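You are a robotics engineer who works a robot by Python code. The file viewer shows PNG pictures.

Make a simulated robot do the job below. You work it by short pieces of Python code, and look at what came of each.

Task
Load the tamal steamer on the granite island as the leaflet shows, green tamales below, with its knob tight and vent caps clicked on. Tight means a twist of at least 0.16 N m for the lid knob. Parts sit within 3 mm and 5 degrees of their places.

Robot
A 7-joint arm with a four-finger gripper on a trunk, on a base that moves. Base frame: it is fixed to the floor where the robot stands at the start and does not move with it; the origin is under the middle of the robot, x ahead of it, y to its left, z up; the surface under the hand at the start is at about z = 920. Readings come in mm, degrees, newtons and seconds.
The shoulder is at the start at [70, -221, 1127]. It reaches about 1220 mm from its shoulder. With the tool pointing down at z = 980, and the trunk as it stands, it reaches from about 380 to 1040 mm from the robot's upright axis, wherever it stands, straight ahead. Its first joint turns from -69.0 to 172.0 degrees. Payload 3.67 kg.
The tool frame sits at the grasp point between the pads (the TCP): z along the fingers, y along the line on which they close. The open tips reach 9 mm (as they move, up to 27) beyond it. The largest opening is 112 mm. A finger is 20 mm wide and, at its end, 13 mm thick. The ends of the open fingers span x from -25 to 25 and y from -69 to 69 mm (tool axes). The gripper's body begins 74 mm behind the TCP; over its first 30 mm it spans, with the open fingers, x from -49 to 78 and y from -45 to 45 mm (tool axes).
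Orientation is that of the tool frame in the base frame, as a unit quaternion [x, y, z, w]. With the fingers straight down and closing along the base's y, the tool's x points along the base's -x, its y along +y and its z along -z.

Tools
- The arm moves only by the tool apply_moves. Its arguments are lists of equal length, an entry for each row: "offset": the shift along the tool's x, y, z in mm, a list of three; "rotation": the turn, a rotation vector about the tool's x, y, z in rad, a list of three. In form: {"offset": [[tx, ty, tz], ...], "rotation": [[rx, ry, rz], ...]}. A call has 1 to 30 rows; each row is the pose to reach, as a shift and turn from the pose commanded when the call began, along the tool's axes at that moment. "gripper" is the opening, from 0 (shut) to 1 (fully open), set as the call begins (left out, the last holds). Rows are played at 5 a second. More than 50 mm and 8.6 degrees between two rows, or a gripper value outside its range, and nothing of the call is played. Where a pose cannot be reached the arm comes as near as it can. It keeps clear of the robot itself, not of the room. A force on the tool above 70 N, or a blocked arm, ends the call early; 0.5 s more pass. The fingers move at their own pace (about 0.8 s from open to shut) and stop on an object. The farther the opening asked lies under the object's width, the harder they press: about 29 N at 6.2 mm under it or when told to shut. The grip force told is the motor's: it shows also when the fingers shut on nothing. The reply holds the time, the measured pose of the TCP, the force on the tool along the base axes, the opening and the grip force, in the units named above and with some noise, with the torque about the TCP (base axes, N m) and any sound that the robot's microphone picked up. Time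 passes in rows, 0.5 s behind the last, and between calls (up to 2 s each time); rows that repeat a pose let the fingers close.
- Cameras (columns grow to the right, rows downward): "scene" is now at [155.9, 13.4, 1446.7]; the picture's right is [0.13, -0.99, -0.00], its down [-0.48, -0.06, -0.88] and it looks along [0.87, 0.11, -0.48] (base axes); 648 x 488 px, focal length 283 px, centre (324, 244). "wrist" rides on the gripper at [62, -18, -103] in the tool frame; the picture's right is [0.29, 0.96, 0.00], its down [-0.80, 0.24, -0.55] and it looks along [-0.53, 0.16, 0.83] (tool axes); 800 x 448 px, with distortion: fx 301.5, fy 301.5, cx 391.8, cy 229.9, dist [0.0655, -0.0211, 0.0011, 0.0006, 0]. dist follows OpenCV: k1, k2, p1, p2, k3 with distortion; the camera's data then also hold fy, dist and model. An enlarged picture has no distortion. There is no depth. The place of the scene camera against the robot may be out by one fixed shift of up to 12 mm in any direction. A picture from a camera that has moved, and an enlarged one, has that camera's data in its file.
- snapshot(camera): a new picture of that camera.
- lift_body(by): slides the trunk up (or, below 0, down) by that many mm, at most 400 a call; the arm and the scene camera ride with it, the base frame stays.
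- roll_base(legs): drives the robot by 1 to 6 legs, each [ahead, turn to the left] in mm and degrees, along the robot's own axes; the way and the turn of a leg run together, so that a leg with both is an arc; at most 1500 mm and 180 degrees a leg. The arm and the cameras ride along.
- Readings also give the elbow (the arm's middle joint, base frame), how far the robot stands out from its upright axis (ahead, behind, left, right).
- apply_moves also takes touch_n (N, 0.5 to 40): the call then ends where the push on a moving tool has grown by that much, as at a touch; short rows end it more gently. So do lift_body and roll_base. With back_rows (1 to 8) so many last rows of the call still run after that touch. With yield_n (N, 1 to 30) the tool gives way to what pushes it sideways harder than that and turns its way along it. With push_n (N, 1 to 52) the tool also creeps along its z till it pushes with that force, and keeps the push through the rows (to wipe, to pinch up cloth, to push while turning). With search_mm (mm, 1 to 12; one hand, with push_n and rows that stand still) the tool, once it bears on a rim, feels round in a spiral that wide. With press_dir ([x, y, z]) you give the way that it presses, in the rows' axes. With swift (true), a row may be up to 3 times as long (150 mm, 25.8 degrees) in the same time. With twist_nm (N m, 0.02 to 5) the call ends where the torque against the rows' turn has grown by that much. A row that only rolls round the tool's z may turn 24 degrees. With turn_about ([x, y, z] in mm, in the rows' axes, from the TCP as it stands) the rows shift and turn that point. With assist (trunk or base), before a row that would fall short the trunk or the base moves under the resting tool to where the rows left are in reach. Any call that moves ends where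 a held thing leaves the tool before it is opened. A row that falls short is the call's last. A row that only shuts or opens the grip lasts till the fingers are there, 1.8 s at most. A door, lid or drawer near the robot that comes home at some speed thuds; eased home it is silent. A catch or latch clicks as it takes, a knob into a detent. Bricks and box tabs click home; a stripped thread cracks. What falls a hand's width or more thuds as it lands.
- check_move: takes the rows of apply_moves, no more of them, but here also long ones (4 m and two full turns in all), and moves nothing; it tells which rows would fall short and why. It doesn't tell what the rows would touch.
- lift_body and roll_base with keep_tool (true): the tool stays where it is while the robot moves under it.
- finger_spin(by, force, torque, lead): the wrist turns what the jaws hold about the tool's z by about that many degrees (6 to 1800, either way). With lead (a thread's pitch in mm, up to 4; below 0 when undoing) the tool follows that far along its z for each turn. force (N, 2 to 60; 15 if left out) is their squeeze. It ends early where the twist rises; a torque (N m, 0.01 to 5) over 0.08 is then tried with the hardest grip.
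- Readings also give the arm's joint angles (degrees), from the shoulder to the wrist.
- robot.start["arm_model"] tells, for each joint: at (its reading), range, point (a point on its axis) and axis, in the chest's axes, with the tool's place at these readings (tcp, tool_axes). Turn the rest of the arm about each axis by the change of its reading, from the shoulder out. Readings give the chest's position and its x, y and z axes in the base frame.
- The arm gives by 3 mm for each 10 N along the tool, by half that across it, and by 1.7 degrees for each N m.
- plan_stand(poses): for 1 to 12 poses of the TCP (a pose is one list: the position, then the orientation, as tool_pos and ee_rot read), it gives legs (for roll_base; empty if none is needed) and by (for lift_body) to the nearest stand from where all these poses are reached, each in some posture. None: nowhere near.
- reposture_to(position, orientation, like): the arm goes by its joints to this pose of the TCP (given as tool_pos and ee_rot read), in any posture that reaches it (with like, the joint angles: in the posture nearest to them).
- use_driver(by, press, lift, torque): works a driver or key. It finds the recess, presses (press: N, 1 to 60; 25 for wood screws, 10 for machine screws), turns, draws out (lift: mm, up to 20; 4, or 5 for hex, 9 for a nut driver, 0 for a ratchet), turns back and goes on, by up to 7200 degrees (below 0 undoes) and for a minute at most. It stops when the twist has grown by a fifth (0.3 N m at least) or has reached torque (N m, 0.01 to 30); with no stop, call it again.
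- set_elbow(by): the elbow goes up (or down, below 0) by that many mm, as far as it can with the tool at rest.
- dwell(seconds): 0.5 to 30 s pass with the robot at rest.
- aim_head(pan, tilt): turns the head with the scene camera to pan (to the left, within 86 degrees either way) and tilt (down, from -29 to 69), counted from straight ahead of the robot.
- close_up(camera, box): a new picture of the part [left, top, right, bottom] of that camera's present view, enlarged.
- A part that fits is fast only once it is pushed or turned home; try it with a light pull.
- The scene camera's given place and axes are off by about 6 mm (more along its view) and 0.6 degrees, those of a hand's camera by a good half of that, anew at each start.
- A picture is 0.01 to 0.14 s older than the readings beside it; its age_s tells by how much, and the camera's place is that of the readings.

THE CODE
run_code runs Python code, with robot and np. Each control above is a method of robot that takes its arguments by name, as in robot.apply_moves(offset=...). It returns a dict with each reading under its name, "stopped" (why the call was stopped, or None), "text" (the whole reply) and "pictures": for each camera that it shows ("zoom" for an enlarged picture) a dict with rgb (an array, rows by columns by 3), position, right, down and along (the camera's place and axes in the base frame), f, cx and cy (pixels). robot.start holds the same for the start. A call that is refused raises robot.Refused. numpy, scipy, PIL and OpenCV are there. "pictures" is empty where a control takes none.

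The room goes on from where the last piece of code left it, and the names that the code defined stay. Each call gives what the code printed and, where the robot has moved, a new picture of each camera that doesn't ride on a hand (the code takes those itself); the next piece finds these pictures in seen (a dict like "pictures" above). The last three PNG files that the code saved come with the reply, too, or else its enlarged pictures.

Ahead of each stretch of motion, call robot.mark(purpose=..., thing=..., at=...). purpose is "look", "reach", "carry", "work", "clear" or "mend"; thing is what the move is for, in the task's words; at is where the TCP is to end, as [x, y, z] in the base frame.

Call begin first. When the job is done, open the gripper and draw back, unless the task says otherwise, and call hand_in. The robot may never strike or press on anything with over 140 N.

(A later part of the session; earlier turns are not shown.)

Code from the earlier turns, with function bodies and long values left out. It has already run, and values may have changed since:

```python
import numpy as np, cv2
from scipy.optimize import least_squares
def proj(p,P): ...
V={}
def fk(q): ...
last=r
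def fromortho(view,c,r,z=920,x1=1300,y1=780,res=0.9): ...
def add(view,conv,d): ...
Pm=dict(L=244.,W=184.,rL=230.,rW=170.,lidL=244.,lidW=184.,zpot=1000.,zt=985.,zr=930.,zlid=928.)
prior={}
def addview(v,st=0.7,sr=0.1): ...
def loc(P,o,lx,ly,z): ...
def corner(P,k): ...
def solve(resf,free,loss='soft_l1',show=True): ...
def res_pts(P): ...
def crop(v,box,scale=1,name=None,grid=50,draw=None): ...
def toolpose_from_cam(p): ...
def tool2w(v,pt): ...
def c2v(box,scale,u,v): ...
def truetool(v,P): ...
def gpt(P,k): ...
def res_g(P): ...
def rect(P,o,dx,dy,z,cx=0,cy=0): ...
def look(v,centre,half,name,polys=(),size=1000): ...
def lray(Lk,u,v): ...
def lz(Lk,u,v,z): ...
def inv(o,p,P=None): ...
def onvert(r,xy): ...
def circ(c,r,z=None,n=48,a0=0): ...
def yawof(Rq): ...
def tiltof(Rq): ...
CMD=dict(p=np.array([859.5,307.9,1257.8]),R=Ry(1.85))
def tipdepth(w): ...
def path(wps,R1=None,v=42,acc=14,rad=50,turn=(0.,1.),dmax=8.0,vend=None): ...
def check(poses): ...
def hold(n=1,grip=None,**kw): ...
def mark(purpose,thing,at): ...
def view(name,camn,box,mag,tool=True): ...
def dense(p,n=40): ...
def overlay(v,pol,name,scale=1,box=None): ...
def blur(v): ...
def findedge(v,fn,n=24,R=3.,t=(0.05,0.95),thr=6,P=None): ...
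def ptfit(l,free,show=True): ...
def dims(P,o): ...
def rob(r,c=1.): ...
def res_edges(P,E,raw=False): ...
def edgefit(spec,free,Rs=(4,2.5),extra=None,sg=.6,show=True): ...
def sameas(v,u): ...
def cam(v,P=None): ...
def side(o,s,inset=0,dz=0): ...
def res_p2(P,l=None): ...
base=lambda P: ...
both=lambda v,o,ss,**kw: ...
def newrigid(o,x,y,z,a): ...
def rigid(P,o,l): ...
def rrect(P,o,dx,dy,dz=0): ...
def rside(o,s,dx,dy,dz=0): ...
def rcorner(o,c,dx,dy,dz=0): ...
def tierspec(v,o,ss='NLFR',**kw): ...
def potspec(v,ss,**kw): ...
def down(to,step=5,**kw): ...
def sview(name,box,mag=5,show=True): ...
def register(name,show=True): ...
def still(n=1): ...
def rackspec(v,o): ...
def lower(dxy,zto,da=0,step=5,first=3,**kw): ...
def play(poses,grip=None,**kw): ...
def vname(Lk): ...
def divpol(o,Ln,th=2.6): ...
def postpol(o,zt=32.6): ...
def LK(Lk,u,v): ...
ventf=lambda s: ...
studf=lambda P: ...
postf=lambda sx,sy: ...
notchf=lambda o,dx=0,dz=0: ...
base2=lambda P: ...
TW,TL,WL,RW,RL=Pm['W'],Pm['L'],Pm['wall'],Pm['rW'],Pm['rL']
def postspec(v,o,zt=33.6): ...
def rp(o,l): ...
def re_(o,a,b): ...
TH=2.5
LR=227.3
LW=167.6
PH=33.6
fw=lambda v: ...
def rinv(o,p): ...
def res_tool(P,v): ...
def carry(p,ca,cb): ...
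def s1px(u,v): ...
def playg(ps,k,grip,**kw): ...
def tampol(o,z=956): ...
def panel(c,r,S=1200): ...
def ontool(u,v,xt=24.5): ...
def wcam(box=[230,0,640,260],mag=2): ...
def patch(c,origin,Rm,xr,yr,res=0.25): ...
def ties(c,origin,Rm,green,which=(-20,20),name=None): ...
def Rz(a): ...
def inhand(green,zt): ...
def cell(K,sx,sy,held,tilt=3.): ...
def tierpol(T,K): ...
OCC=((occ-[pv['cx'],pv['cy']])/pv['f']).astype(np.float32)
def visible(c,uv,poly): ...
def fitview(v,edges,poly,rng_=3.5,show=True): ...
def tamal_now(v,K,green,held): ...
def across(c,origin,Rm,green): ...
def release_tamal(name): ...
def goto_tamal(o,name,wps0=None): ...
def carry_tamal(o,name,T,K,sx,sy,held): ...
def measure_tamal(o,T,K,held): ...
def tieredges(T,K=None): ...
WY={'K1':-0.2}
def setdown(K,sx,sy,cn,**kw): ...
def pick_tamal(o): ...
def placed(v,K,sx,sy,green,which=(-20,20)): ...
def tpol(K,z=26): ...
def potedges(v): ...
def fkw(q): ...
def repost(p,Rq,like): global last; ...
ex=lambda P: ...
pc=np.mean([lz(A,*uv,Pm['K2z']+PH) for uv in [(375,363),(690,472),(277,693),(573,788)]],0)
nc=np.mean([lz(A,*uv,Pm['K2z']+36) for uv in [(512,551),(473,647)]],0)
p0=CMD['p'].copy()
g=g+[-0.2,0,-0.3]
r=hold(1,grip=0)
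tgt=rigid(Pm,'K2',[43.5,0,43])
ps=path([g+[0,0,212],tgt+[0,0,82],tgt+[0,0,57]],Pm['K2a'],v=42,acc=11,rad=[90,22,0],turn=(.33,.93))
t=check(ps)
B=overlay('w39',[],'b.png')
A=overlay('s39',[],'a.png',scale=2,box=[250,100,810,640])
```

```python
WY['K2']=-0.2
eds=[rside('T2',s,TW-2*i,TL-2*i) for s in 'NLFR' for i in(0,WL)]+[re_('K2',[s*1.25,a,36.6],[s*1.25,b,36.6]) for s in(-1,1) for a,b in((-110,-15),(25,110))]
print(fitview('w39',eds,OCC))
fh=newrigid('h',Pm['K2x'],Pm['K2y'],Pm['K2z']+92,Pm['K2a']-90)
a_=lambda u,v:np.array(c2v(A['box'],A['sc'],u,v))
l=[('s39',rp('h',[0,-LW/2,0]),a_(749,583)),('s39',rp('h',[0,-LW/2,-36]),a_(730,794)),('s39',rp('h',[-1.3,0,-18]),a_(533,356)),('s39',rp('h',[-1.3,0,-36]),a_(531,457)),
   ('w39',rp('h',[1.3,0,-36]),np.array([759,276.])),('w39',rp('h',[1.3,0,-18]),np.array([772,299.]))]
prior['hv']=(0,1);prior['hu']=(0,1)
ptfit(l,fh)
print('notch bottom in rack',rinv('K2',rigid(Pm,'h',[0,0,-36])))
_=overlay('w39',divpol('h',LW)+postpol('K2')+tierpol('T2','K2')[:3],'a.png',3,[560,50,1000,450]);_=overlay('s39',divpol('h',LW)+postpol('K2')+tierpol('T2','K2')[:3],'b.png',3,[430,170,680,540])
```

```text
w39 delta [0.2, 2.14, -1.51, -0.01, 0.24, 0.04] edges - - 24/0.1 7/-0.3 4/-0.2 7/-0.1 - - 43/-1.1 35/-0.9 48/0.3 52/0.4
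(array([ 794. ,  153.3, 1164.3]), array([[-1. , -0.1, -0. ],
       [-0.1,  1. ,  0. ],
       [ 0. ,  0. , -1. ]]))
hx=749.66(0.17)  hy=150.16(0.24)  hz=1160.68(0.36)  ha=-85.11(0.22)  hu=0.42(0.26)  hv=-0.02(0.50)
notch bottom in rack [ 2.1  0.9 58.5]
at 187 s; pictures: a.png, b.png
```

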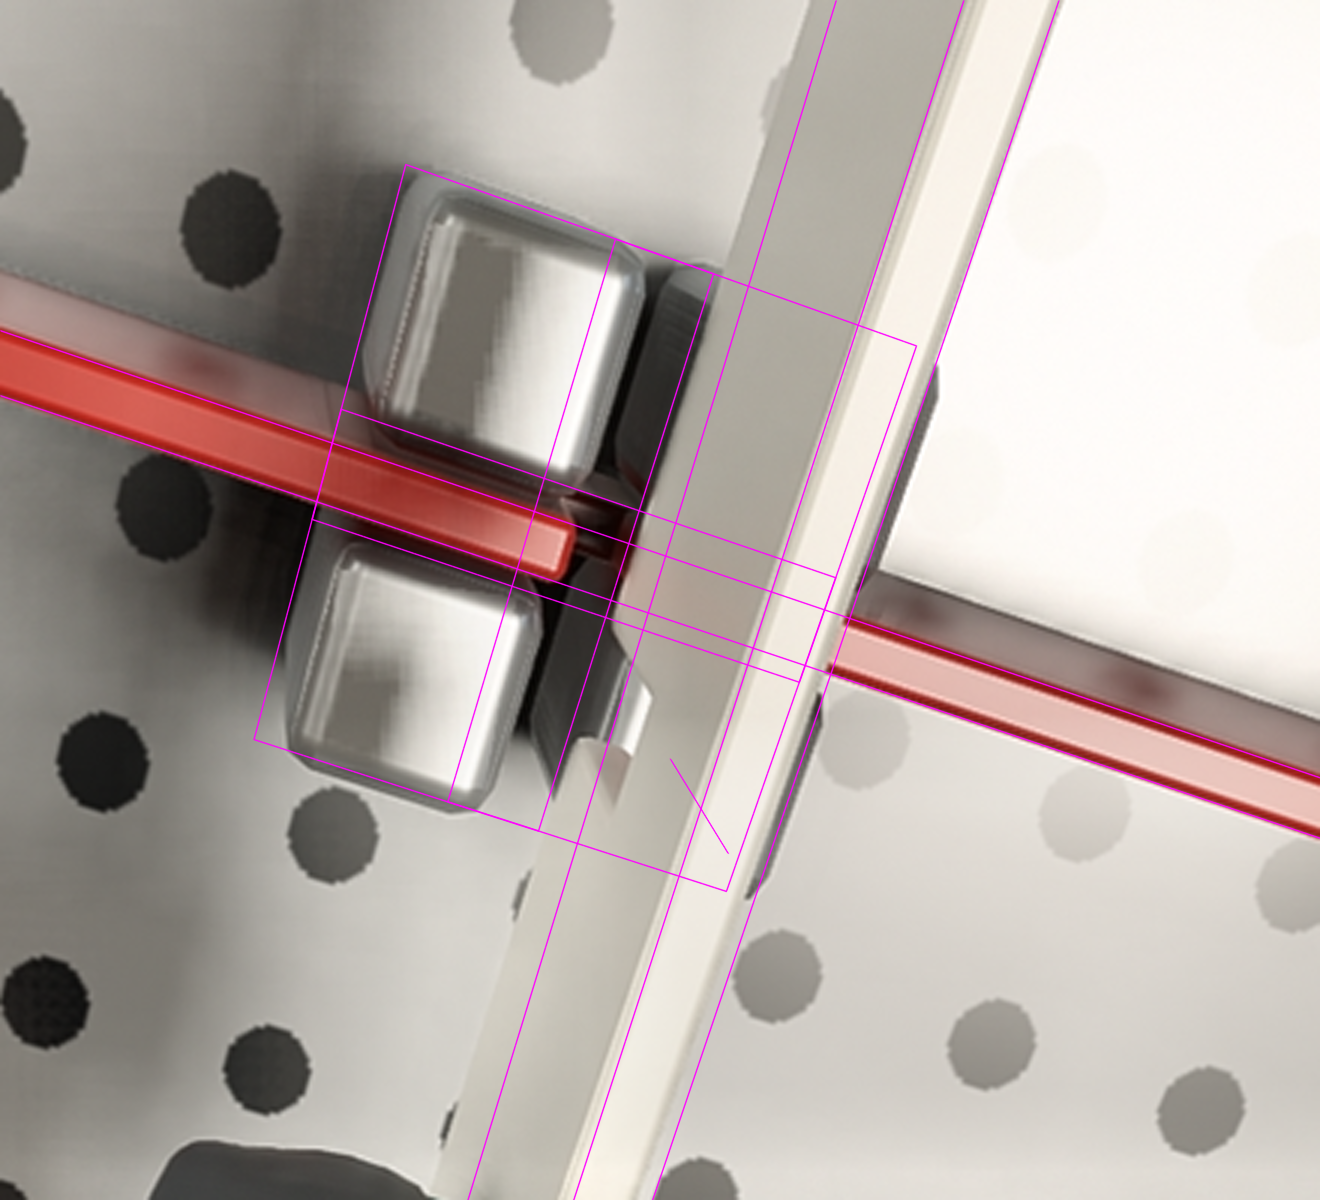

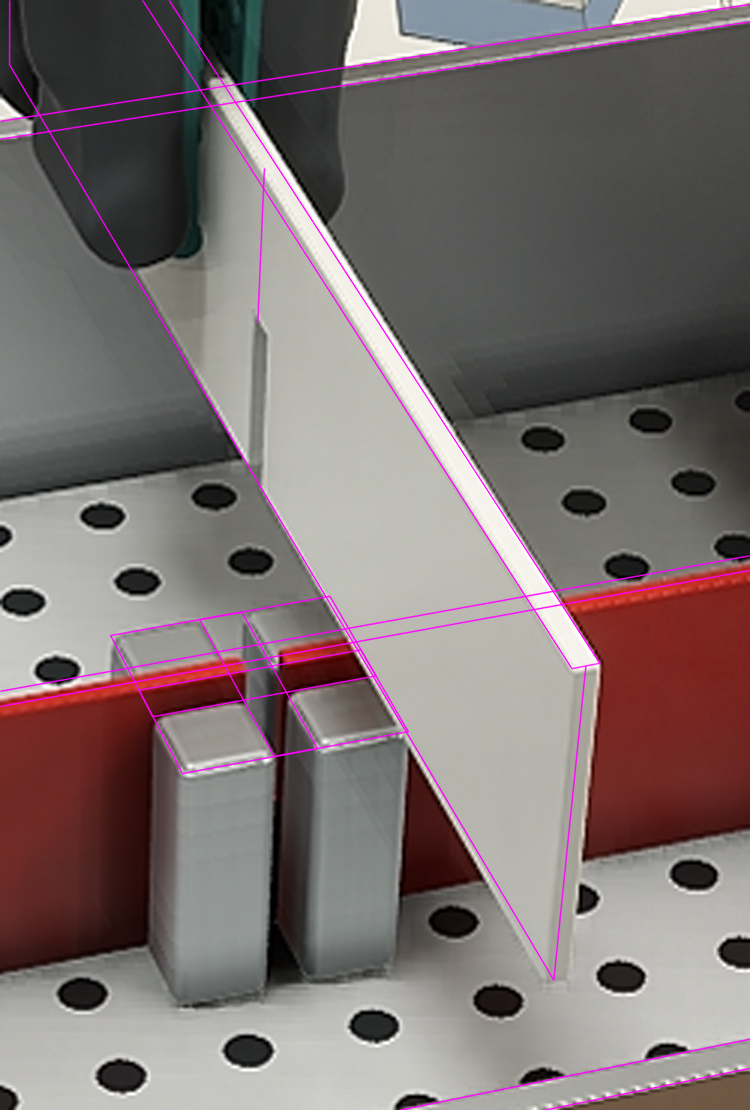

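```python
for k in fw('w39'): Pm[k]=0.
pw=lambda u,v:np.array([560+u/3,50+v/3]);ps_=lambda u,v:np.array([430+u/3,170+v/3])
Pm['ny']=0.;prior['ny']=(0,.3)
l=[('s39',rp('h',[0,-LW/2,0]),ps_(586,668)),('s39',rp('h',[0,-LW/2,-36]),ps_(563,984)),('s39',rp('h',[-1.3,0,-18]),ps_(261,322)),('s39',rp('h',[-1.3,0,-36]),ps_(256,472)),
   ('w39',rp('h',[1.3,-2,-36]),pw(612,627)),('w39',rp('h',[1.3,2,-36]),pw(578,738)),('w39',rp('h',[1.3,-2,-18]),pw(652,697)),('w39',rp('h',[1.3,2,-18]),pw(613,808)),
   ('w39',rp('K2',[-7.45,-7.45,33.6]),pw(517,348)),('w39',rp('K2',[7.45,-7.45,33.6]),pw(422,672)),('w39',rp('K2',[0,-2,36.6]),pw(566,552)),('w39',rp('T2',[TW/2,TL/2,0]),np.array([1185,935.])),('w39',rp('K2',[0,LR/2,36.6]),np.array([1433,463.])),
   ('s39',rp('K2',[-7.45,7.45,33.6]),ps_(214,733)),('s39',rp('K2',[-7.45,-7.45,33.6]),ps_(347,710)),('s39',rp('K2',[0,2,36.6]),ps_(244,664)),('s39',rp('K2',[0,-2,36.6]),ps_(280,656))]
for i in range(3): prior[f's39_{i}']=(Pm[f's39_{i}'],1.)
ptfit(l,fh+fw('w39')+fw('s39')[:3])
print(np.round([proj(cam(v),fn(Pm))[0]-uv for v,fn,uv in l],1).tolist())
print('notch bottom in rack',rinv('K2',rigid(Pm,'h',[0,0,-36])))
_=overlay('w39',divpol('h',LW)+postpol('K2')+tierpol('T2','K2')[:3],'a.png',3,[560,50,1000,450]);_=overlay('s39',divpol('h',LW)+postpol('K2')+tierpol('T2','K2')[:3],'b.png',3,[430,170,680,540])
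```

```text
hx=750.01(0.25)  hy=148.66(0.31)  hz=1161.18(0.45)  ha=-86.05(0.35)  hu=0.50(0.26)  hv=-0.19(0.46)  w39_0=0.00(0.56)  w39_1=0.95(0.59)  w39_2=0.41(0.61)  w39_3=-0.01(0.17)  w39_4=0.08(0.17)  w39_5=-0.25(0.23)  s39_0=0.79(0.95)  s39_1=0.34(0.32)  s39_2=4.33(0.75)
[[1.1, 0.1], [-1.7, -0.8], [0.1, 0.6], [-0.2, -0.1], [-0.7, 1.3], [-0.1, -2.3], [-0.0, -0.0], [0.7, 0.1], [-1.0, -3.3], [-1.7, 0.5], [3.2, 0.8], [2.9, -2.5], [-0.1, 4.0], [0.4, 0.7], [0.7, 0.1], [-0.4, -0.7], [-0.5, -0.2]]
notch bottom in rack [ 2.4 -0.7 59. ]
at 187 s; pictures: a.png, b.png
```

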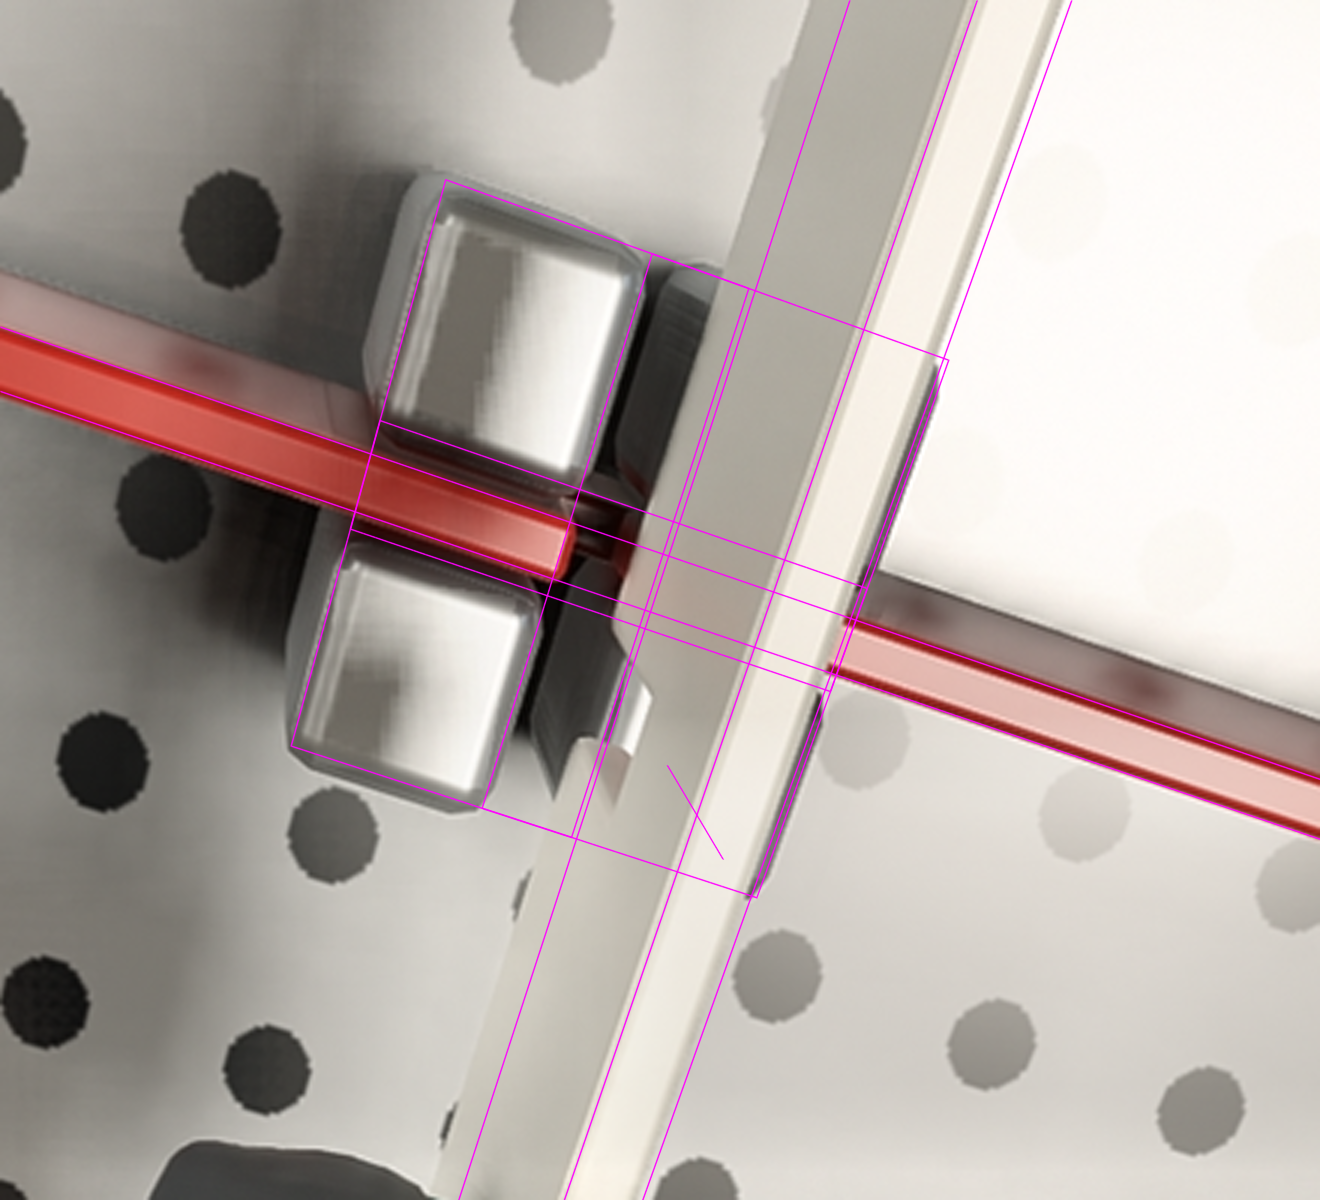

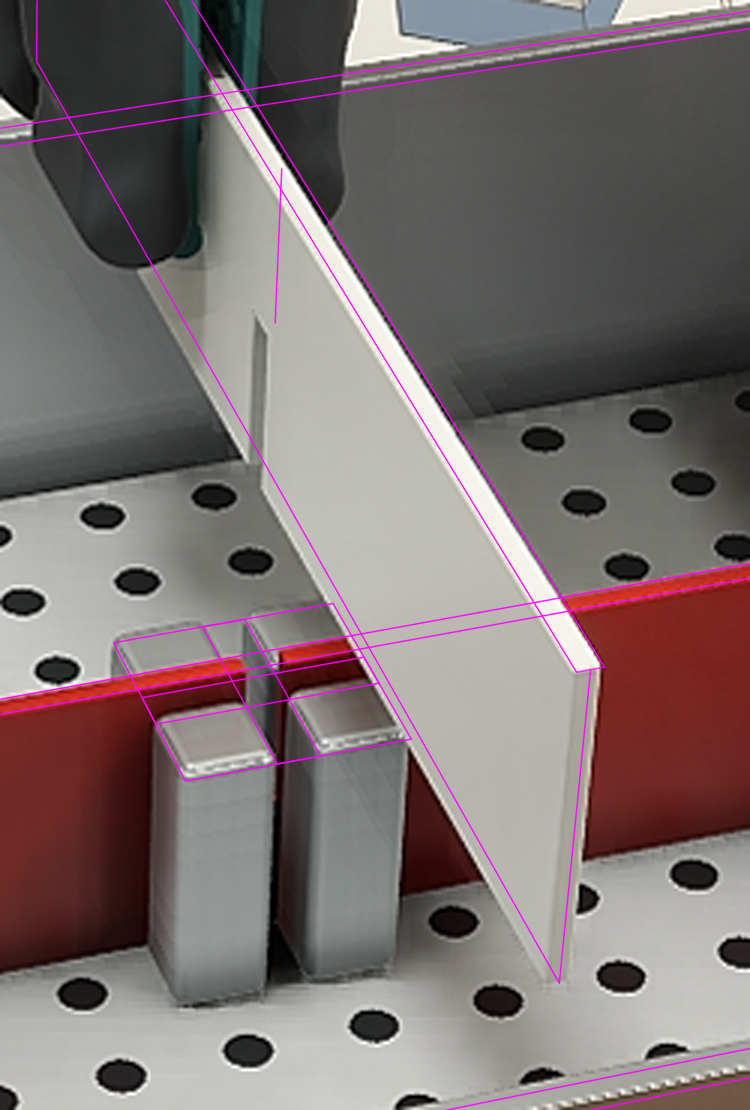

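```python
r=lower([-2.6,0.0],CMD['p'][2]-18.5,first=6,step=7)
print(r['text'])
view('w40','wrist',[365,25,500,150],5.9);sview('s40',[300,190,400,290],5.9)
_=overlay('w40',[],'a.png',1.4)
C=look('s40',rigid(Pm,'K2',[0,0,40]),32,'b.png')
```

```text
t=187.9 n=3 pos [ 788.5  152.3 1148.8] err [-0.2  0.   1.1] yaw 4.24 tilt [-0.8, -0.03] F [0.6, -0.7, 2.3] T [-0.05, 0.31, -0.01] w 2.6 g 24.7 q [160.0, 28.3, 30.7, 117.9, -38.0, -64.0, 41.1] stopped None ["joints allow a turn about the tool's z of: [160.0, -240.0]"]
time_s: 187.9
tool_pos: [788.5, 152.3, 1148.8]
ee_rot: [-0.037, 0.999, 0.0, -0.007]
force: [0.6, -0.7, 2.3]
torque: [-0.05, 0.31, -0.01]
width: 2.6
grasp_force: 24.7
joint angles: [160.0, 28.3, 30.7, 117.9, -38.0, -64.0, 41.1]
elbow: [464.8, -146.4, 1560.3]
joints allow a turn about the tool's z of: [160.0, -240.0]
trunk travel left (down, up): [-580.0, 260.0]
robot x, y, heading: [192.3, 295.1, 2.2]
stands out: [661.0, 280.0, 300.0, 544.0]
chest position: [192.2, 296.0, 1130.9]
chest axes: [[0.9995, 0.0313, -0.0001], [-0.0313, 0.9995, 0.0004], [0.0001, -0.0004, 1.0]]
head pan, tilt: [-14.1, 43.9]
s40 no registration 0
at 188 s; pictures: scene, a.png, b.png
```

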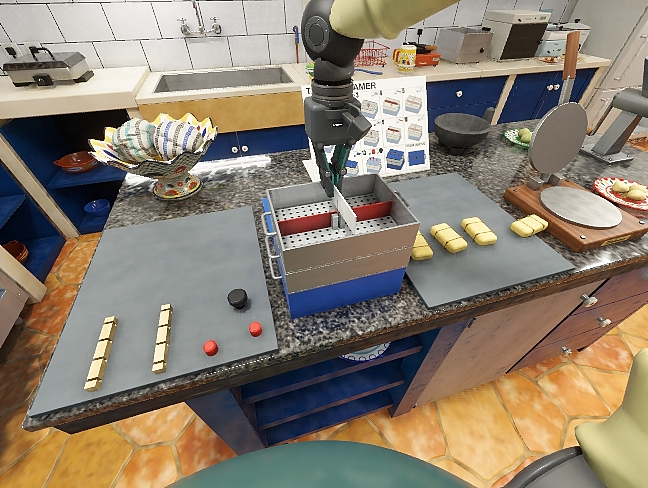

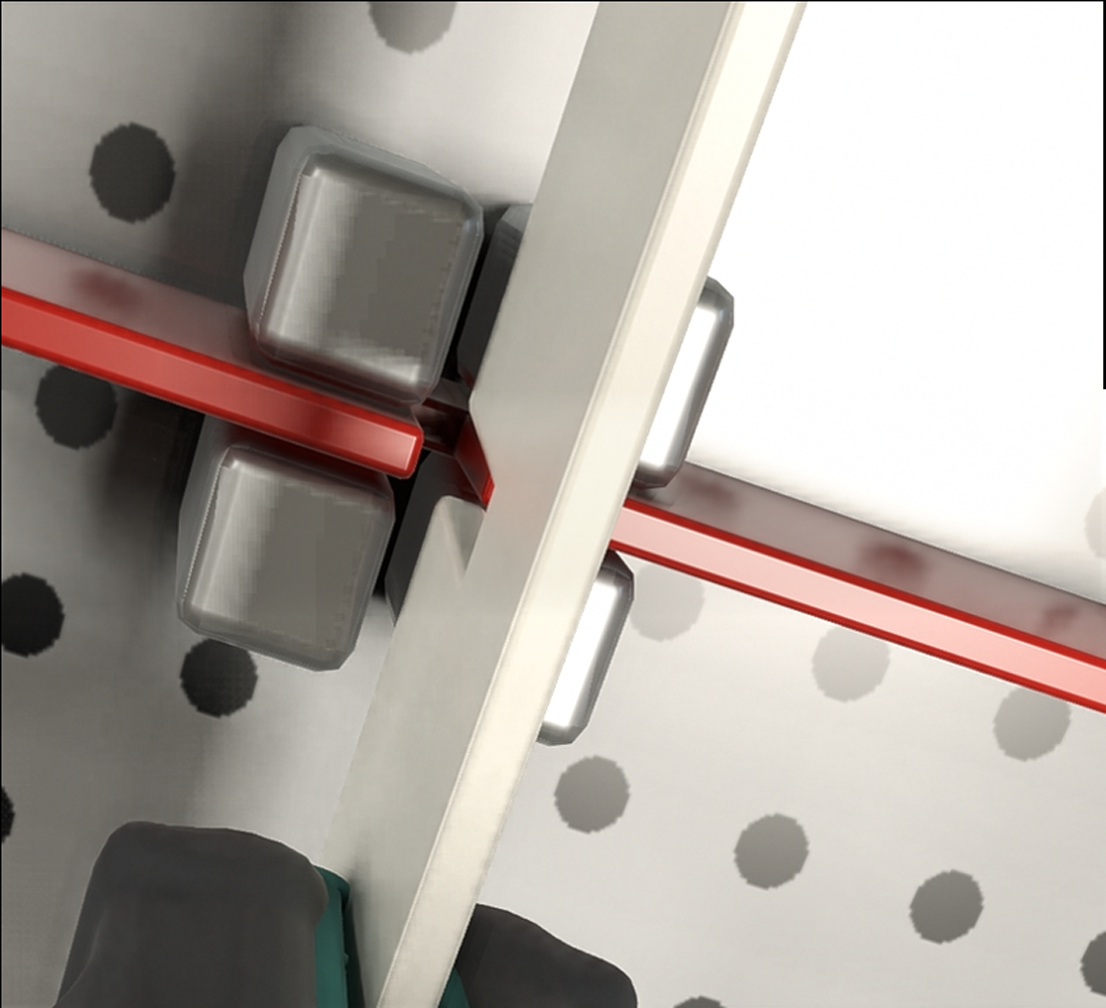

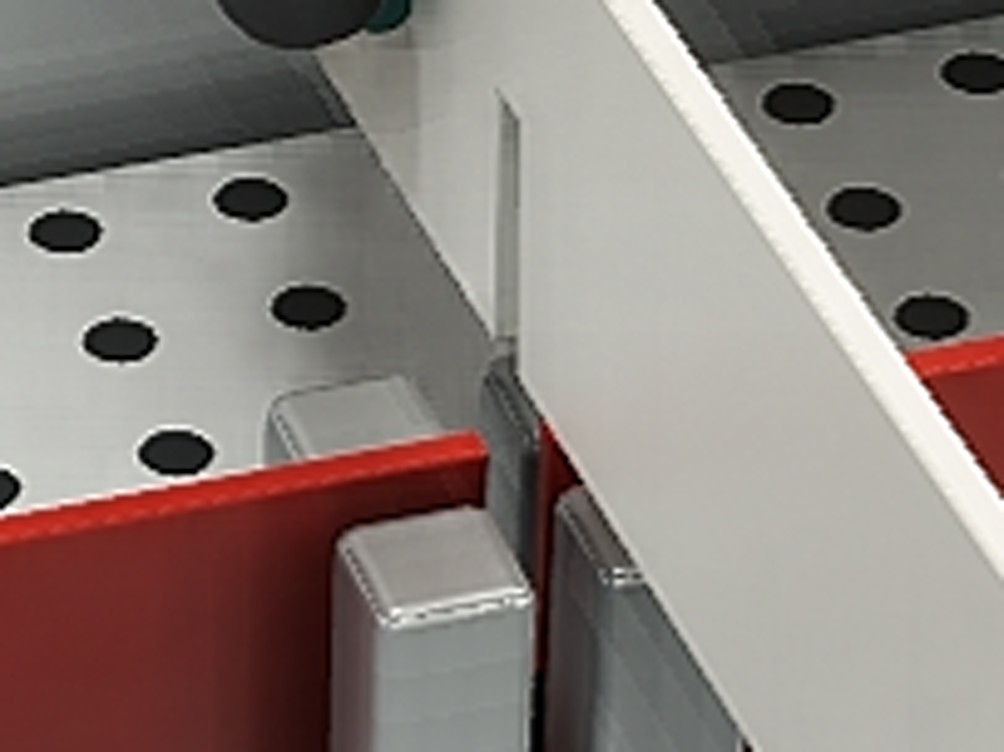

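```python
def rel(obs):
    # obs: (cam, uv of red feature, its rack-frame place, uv of white feature, its offset from white notch centre)
    def f(x):
        return np.concatenate([(proj(c,rigid(Pm,'K2',np.array(ow)+x))[0]-proj(c,rigid(Pm,'K2',pr))[0])-(np.array(uw)-np.array(ur)) for c,ur,pr,uw,ow in obs])
    s=least_squares(f,[0,0,40]);return s.x,s.fun
c_=lambda u,v:np.array(c2v(C['box'],C['sc'],u,v))
print(rel([(cam('w40'),np.array([416.5,453.5])/1.4,[0,-2,36.6],np.array([455.5,448])/1.4,[0,-1.28,0]),(C['c'],c_(483.5,443),[0,2,36.6],c_(508,361),[0,1.28,0])]))
```

```text
(array([-1.7,  0.3, 44.3]), array([-0.2, -0.2, -1.2, -0.3]))
at 188 s; pictures: none, as the robot has not moved
```

```python
print(rel([(cam('w39'),pw(566,552),[0,-2,36.6],pw(595,682.5),[0,-1.28,0]),(cam('s39'),ps_(244,664),[0,2,36.6],ps_(256,472),[0,1.28,0])]))
view('w41','wrist',[365,25,500,150],5.9);sview('s41',[290,160,400,290],5.9)
_=overlay('w41',[],'a.png',1.4)
C2=look('s41',rigid(Pm,'K2',[-20,0,45]),60,'b.png',size=1300)
print(toolpose_from_cam(V['w39']),toolpose_from_cam(V['w40']),toolpose_from_cam(V['w41']))
```

```text
(array([ 2.4, -0.3, 59.3]), array([-0.2, -0.2, -0.8, -0.2]))
s41 n 10 reported [ 0.  -0.3  3.6] moved [-0.05, -0.26, 3.58] med res 0.11
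(array([ 793.9,  150.7, 1165.8]), array([[-1. , -0.1, -0. ],
       [-0.1,  1. , -0. ],
       [ 0. , -0. , -1. ]])) (array([ 789.8,  152.3, 1149. ]), array([[-1. , -0.1, -0. ],
       [-0.1,  1. , -0. ],
       [ 0. , -0. , -1. ]])) (array([ 789.8,  152.3, 1149. ]), array([[-1. , -0.1, -0. ],
       [-0.1,  1. , -0. ],
       [ 0. , -0. , -1. ]]))
at 188 s; pictures: a.png, b.png
```

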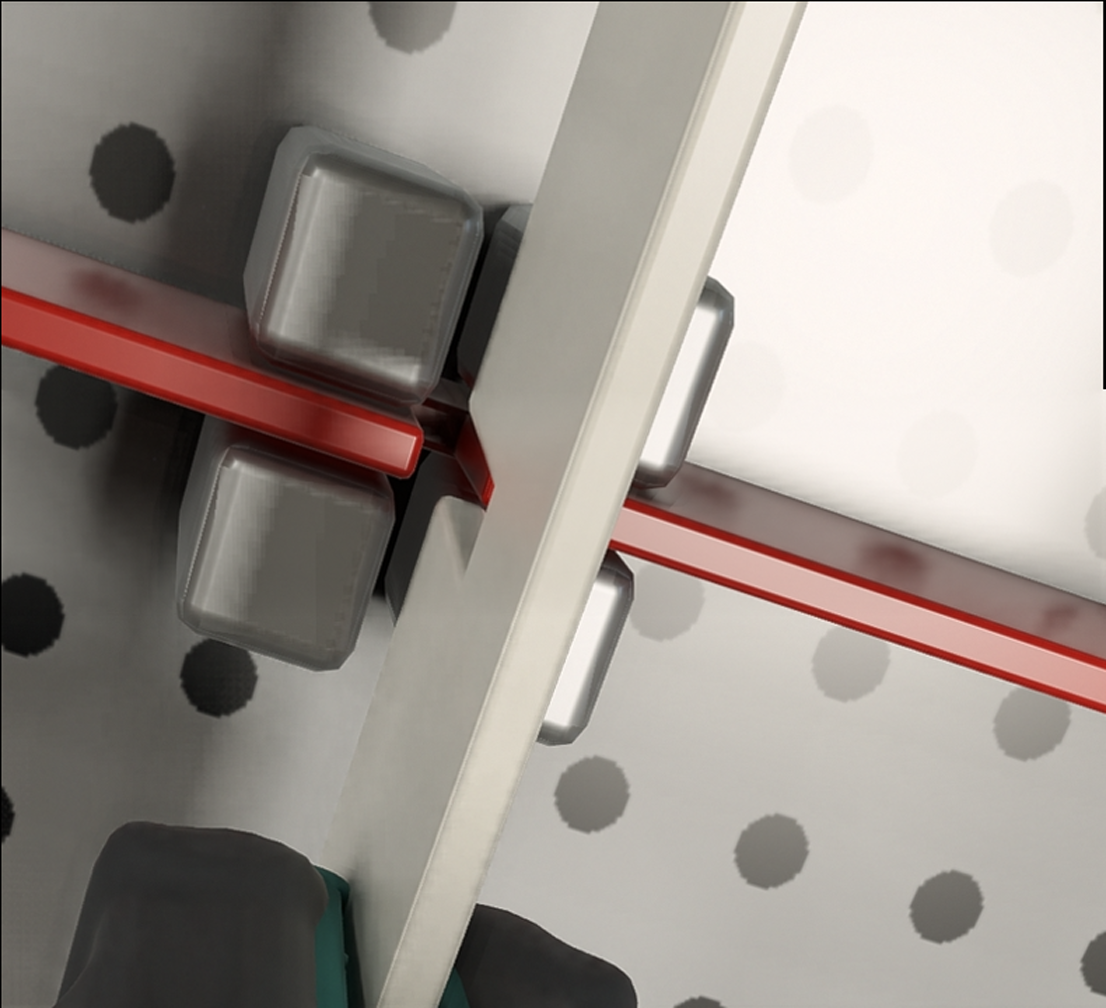

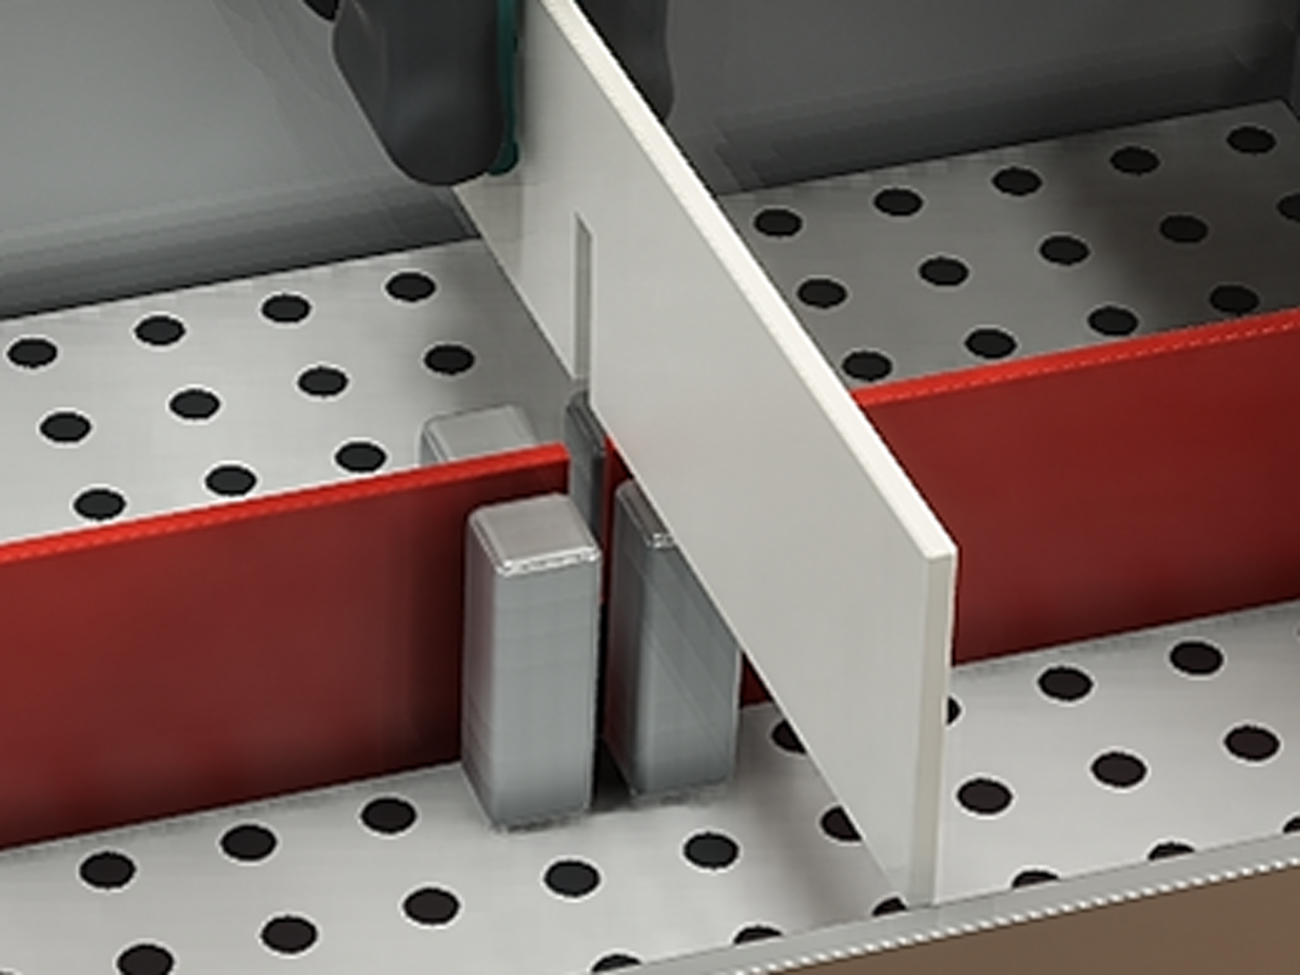

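```python
r=lower([1.4,-0.1],1104.0,first=3,step=5,touch_n=5)
view('w42','wrist',[365,25,500,150],5.9);sview('s42',[290,160,400,290],5.9)
_=overlay('w42',[],'a.png',1.4)
C2=look('s42',rigid(Pm,'K2',[-20,0,35]),60,'b.png',size=1300)
```

```text
t=190.2 n=10 pos [ 790.1  151.8 1117.5] err [ 0.  -0.4 13.5] yaw 4.01 tilt [-0.23, -0.12] F [-0.7, 1.8, 1.4] T [0.02, 0.06, -0.06] w 2.6 g 25.6 q [158.4, 27.9, 29.5, 119.7, -40.1, -60.2, 42.4] stopped stopped in row 9: the force on the tool changed by as much as was asked; the commanded pose now lies on the row's line, as far along as the tool got ["joints allow a turn about the tool's z of: [170.0, -240.0]", "stopped in row 9: the force on the tool changed by as much as was asked; the commanded pose now lies on the row's line, as far along as the tool got"]
s42 n 9 reported [ 0.  -0.1  4.4] moved [-0.13, -0.09, 4.44] med res 0.05
at 190 s; pictures: scene, a.png, b.png
```

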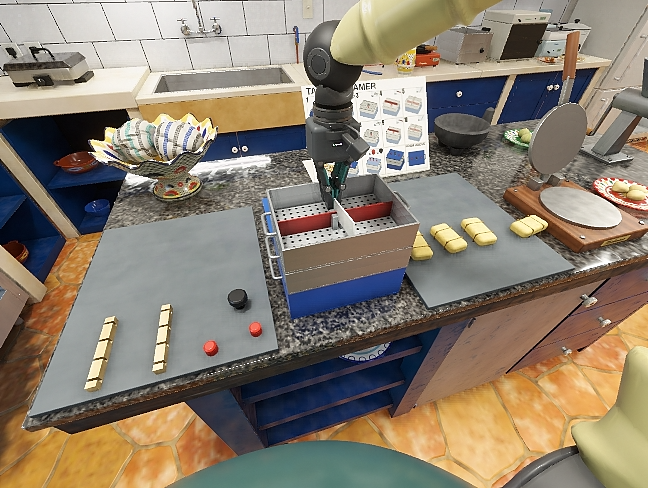

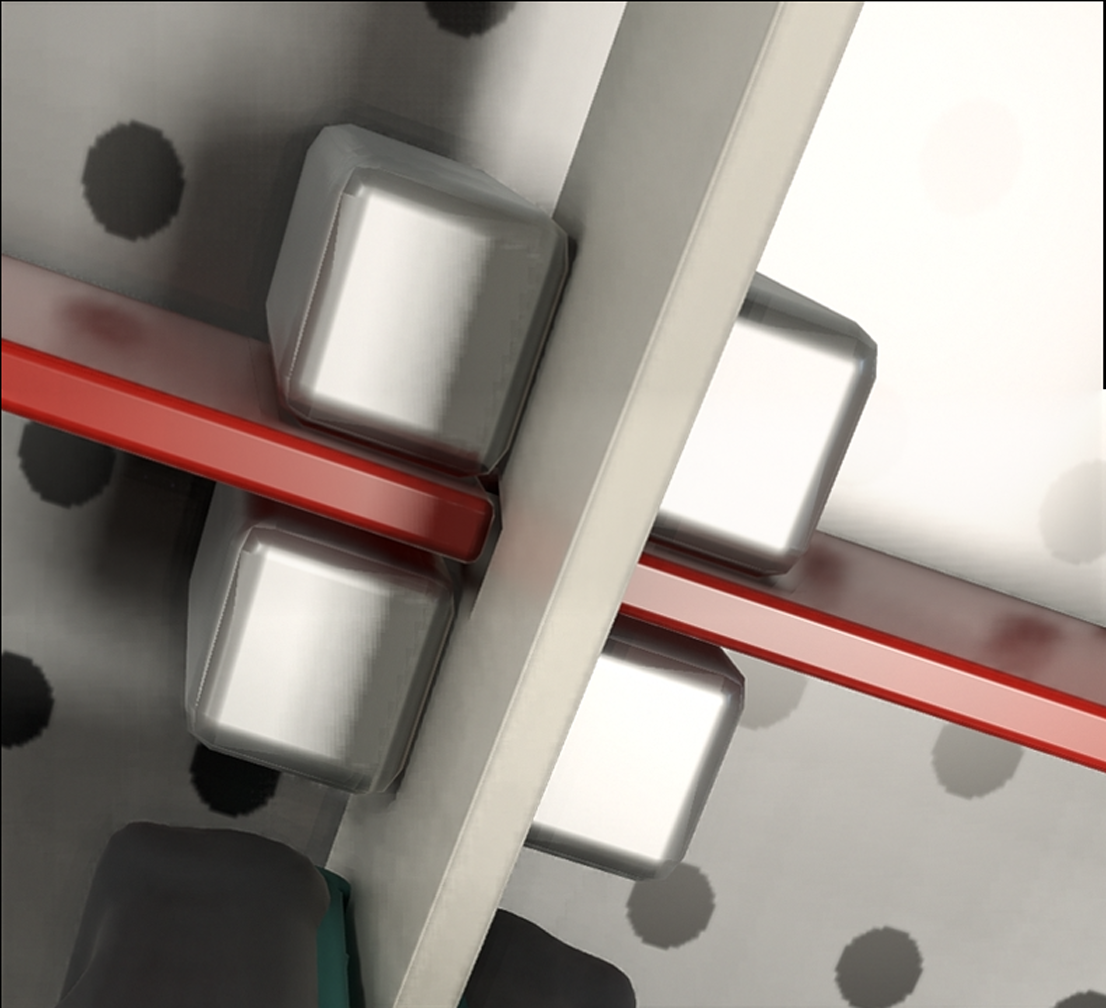

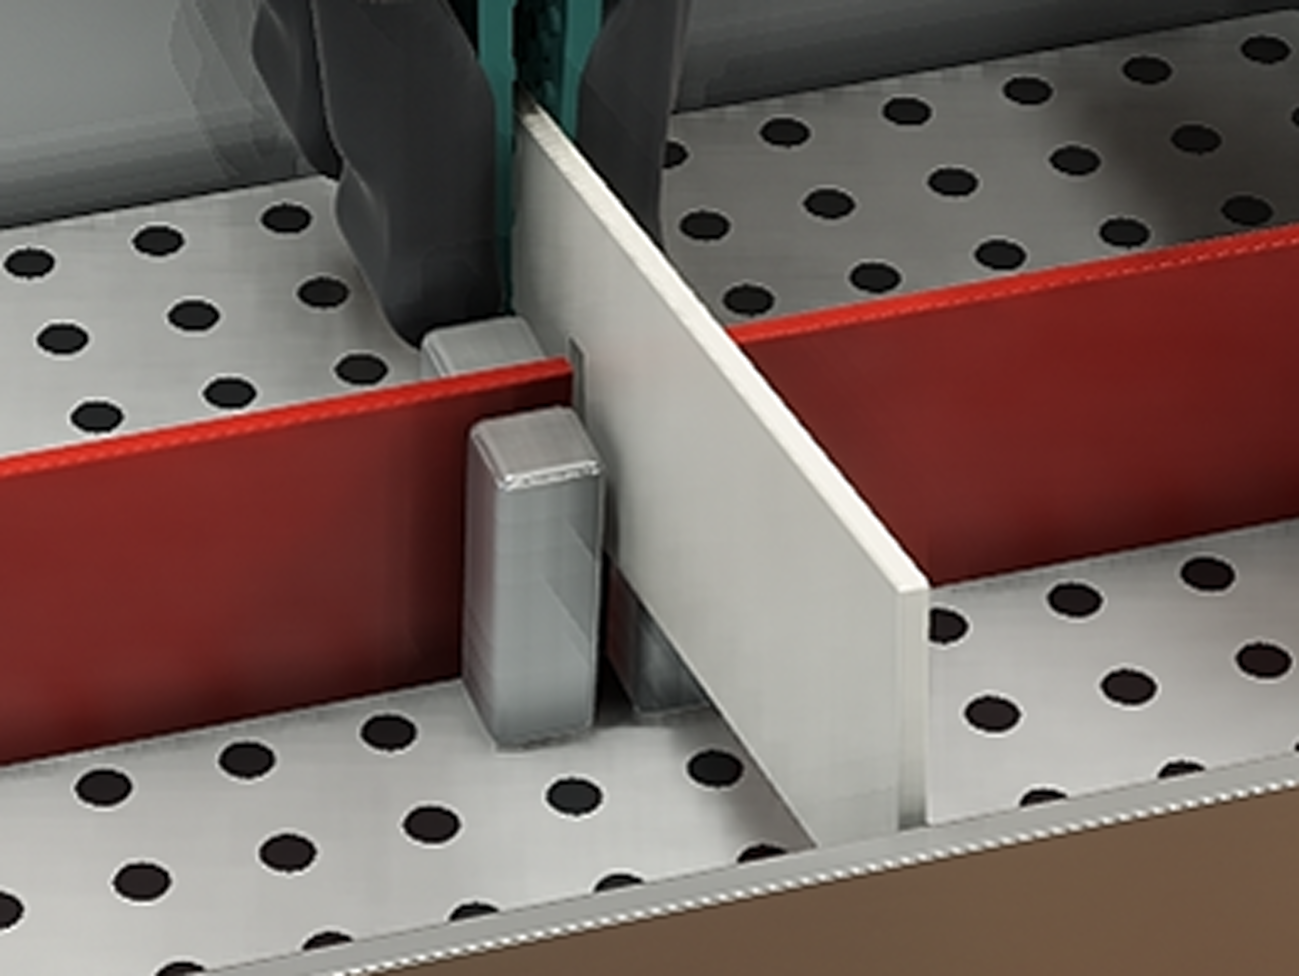

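```python
view('w43','wrist',[200,0,700,300],3)
B=overlay('w43',[],'a.png',1)
C3=look('s42',rigid(Pm,'K2',[0,0,32]),30,'c.png',size=1100)
A=overlay('s42',[],'b.png',1.6)
print(last['text'])
```

```text
time_s: 190.2
tool_pos: [790.1, 151.8, 1117.5]
ee_rot: [-0.035, 0.999, -0.001, -0.002]
force: [-0.7, 1.8, 1.4]
torque: [0.02, 0.06, -0.06]
width: 2.6
grasp_force: 25.6
joint angles: [158.4, 27.9, 29.5, 119.7, -40.1, -60.2, 42.4]
elbow: [479.8, -144.3, 1554.8]
joints allow a turn about the tool's z of: [170.0, -240.0]
trunk travel left (down, up): [-579.0, 261.0]
robot x, y, heading: [192.3, 295.1, 2.2]
stands out: [661.0, 280.0, 300.0, 541.0]
chest position: [191.7, 296.1, 1131.3]
chest axes: [[0.9995, 0.0313, -0.0001], [-0.0313, 0.9995, 0.0002], [0.0001, -0.0002, 1.0]]
head pan, tilt: [-14.1, 43.9]
stopped in row 9: the force on the tool changed by as much as was asked; the commanded pose now lies on the row's line, as far along as the tool got
at 190 s; pictures: a.png, c.png, b.png
```

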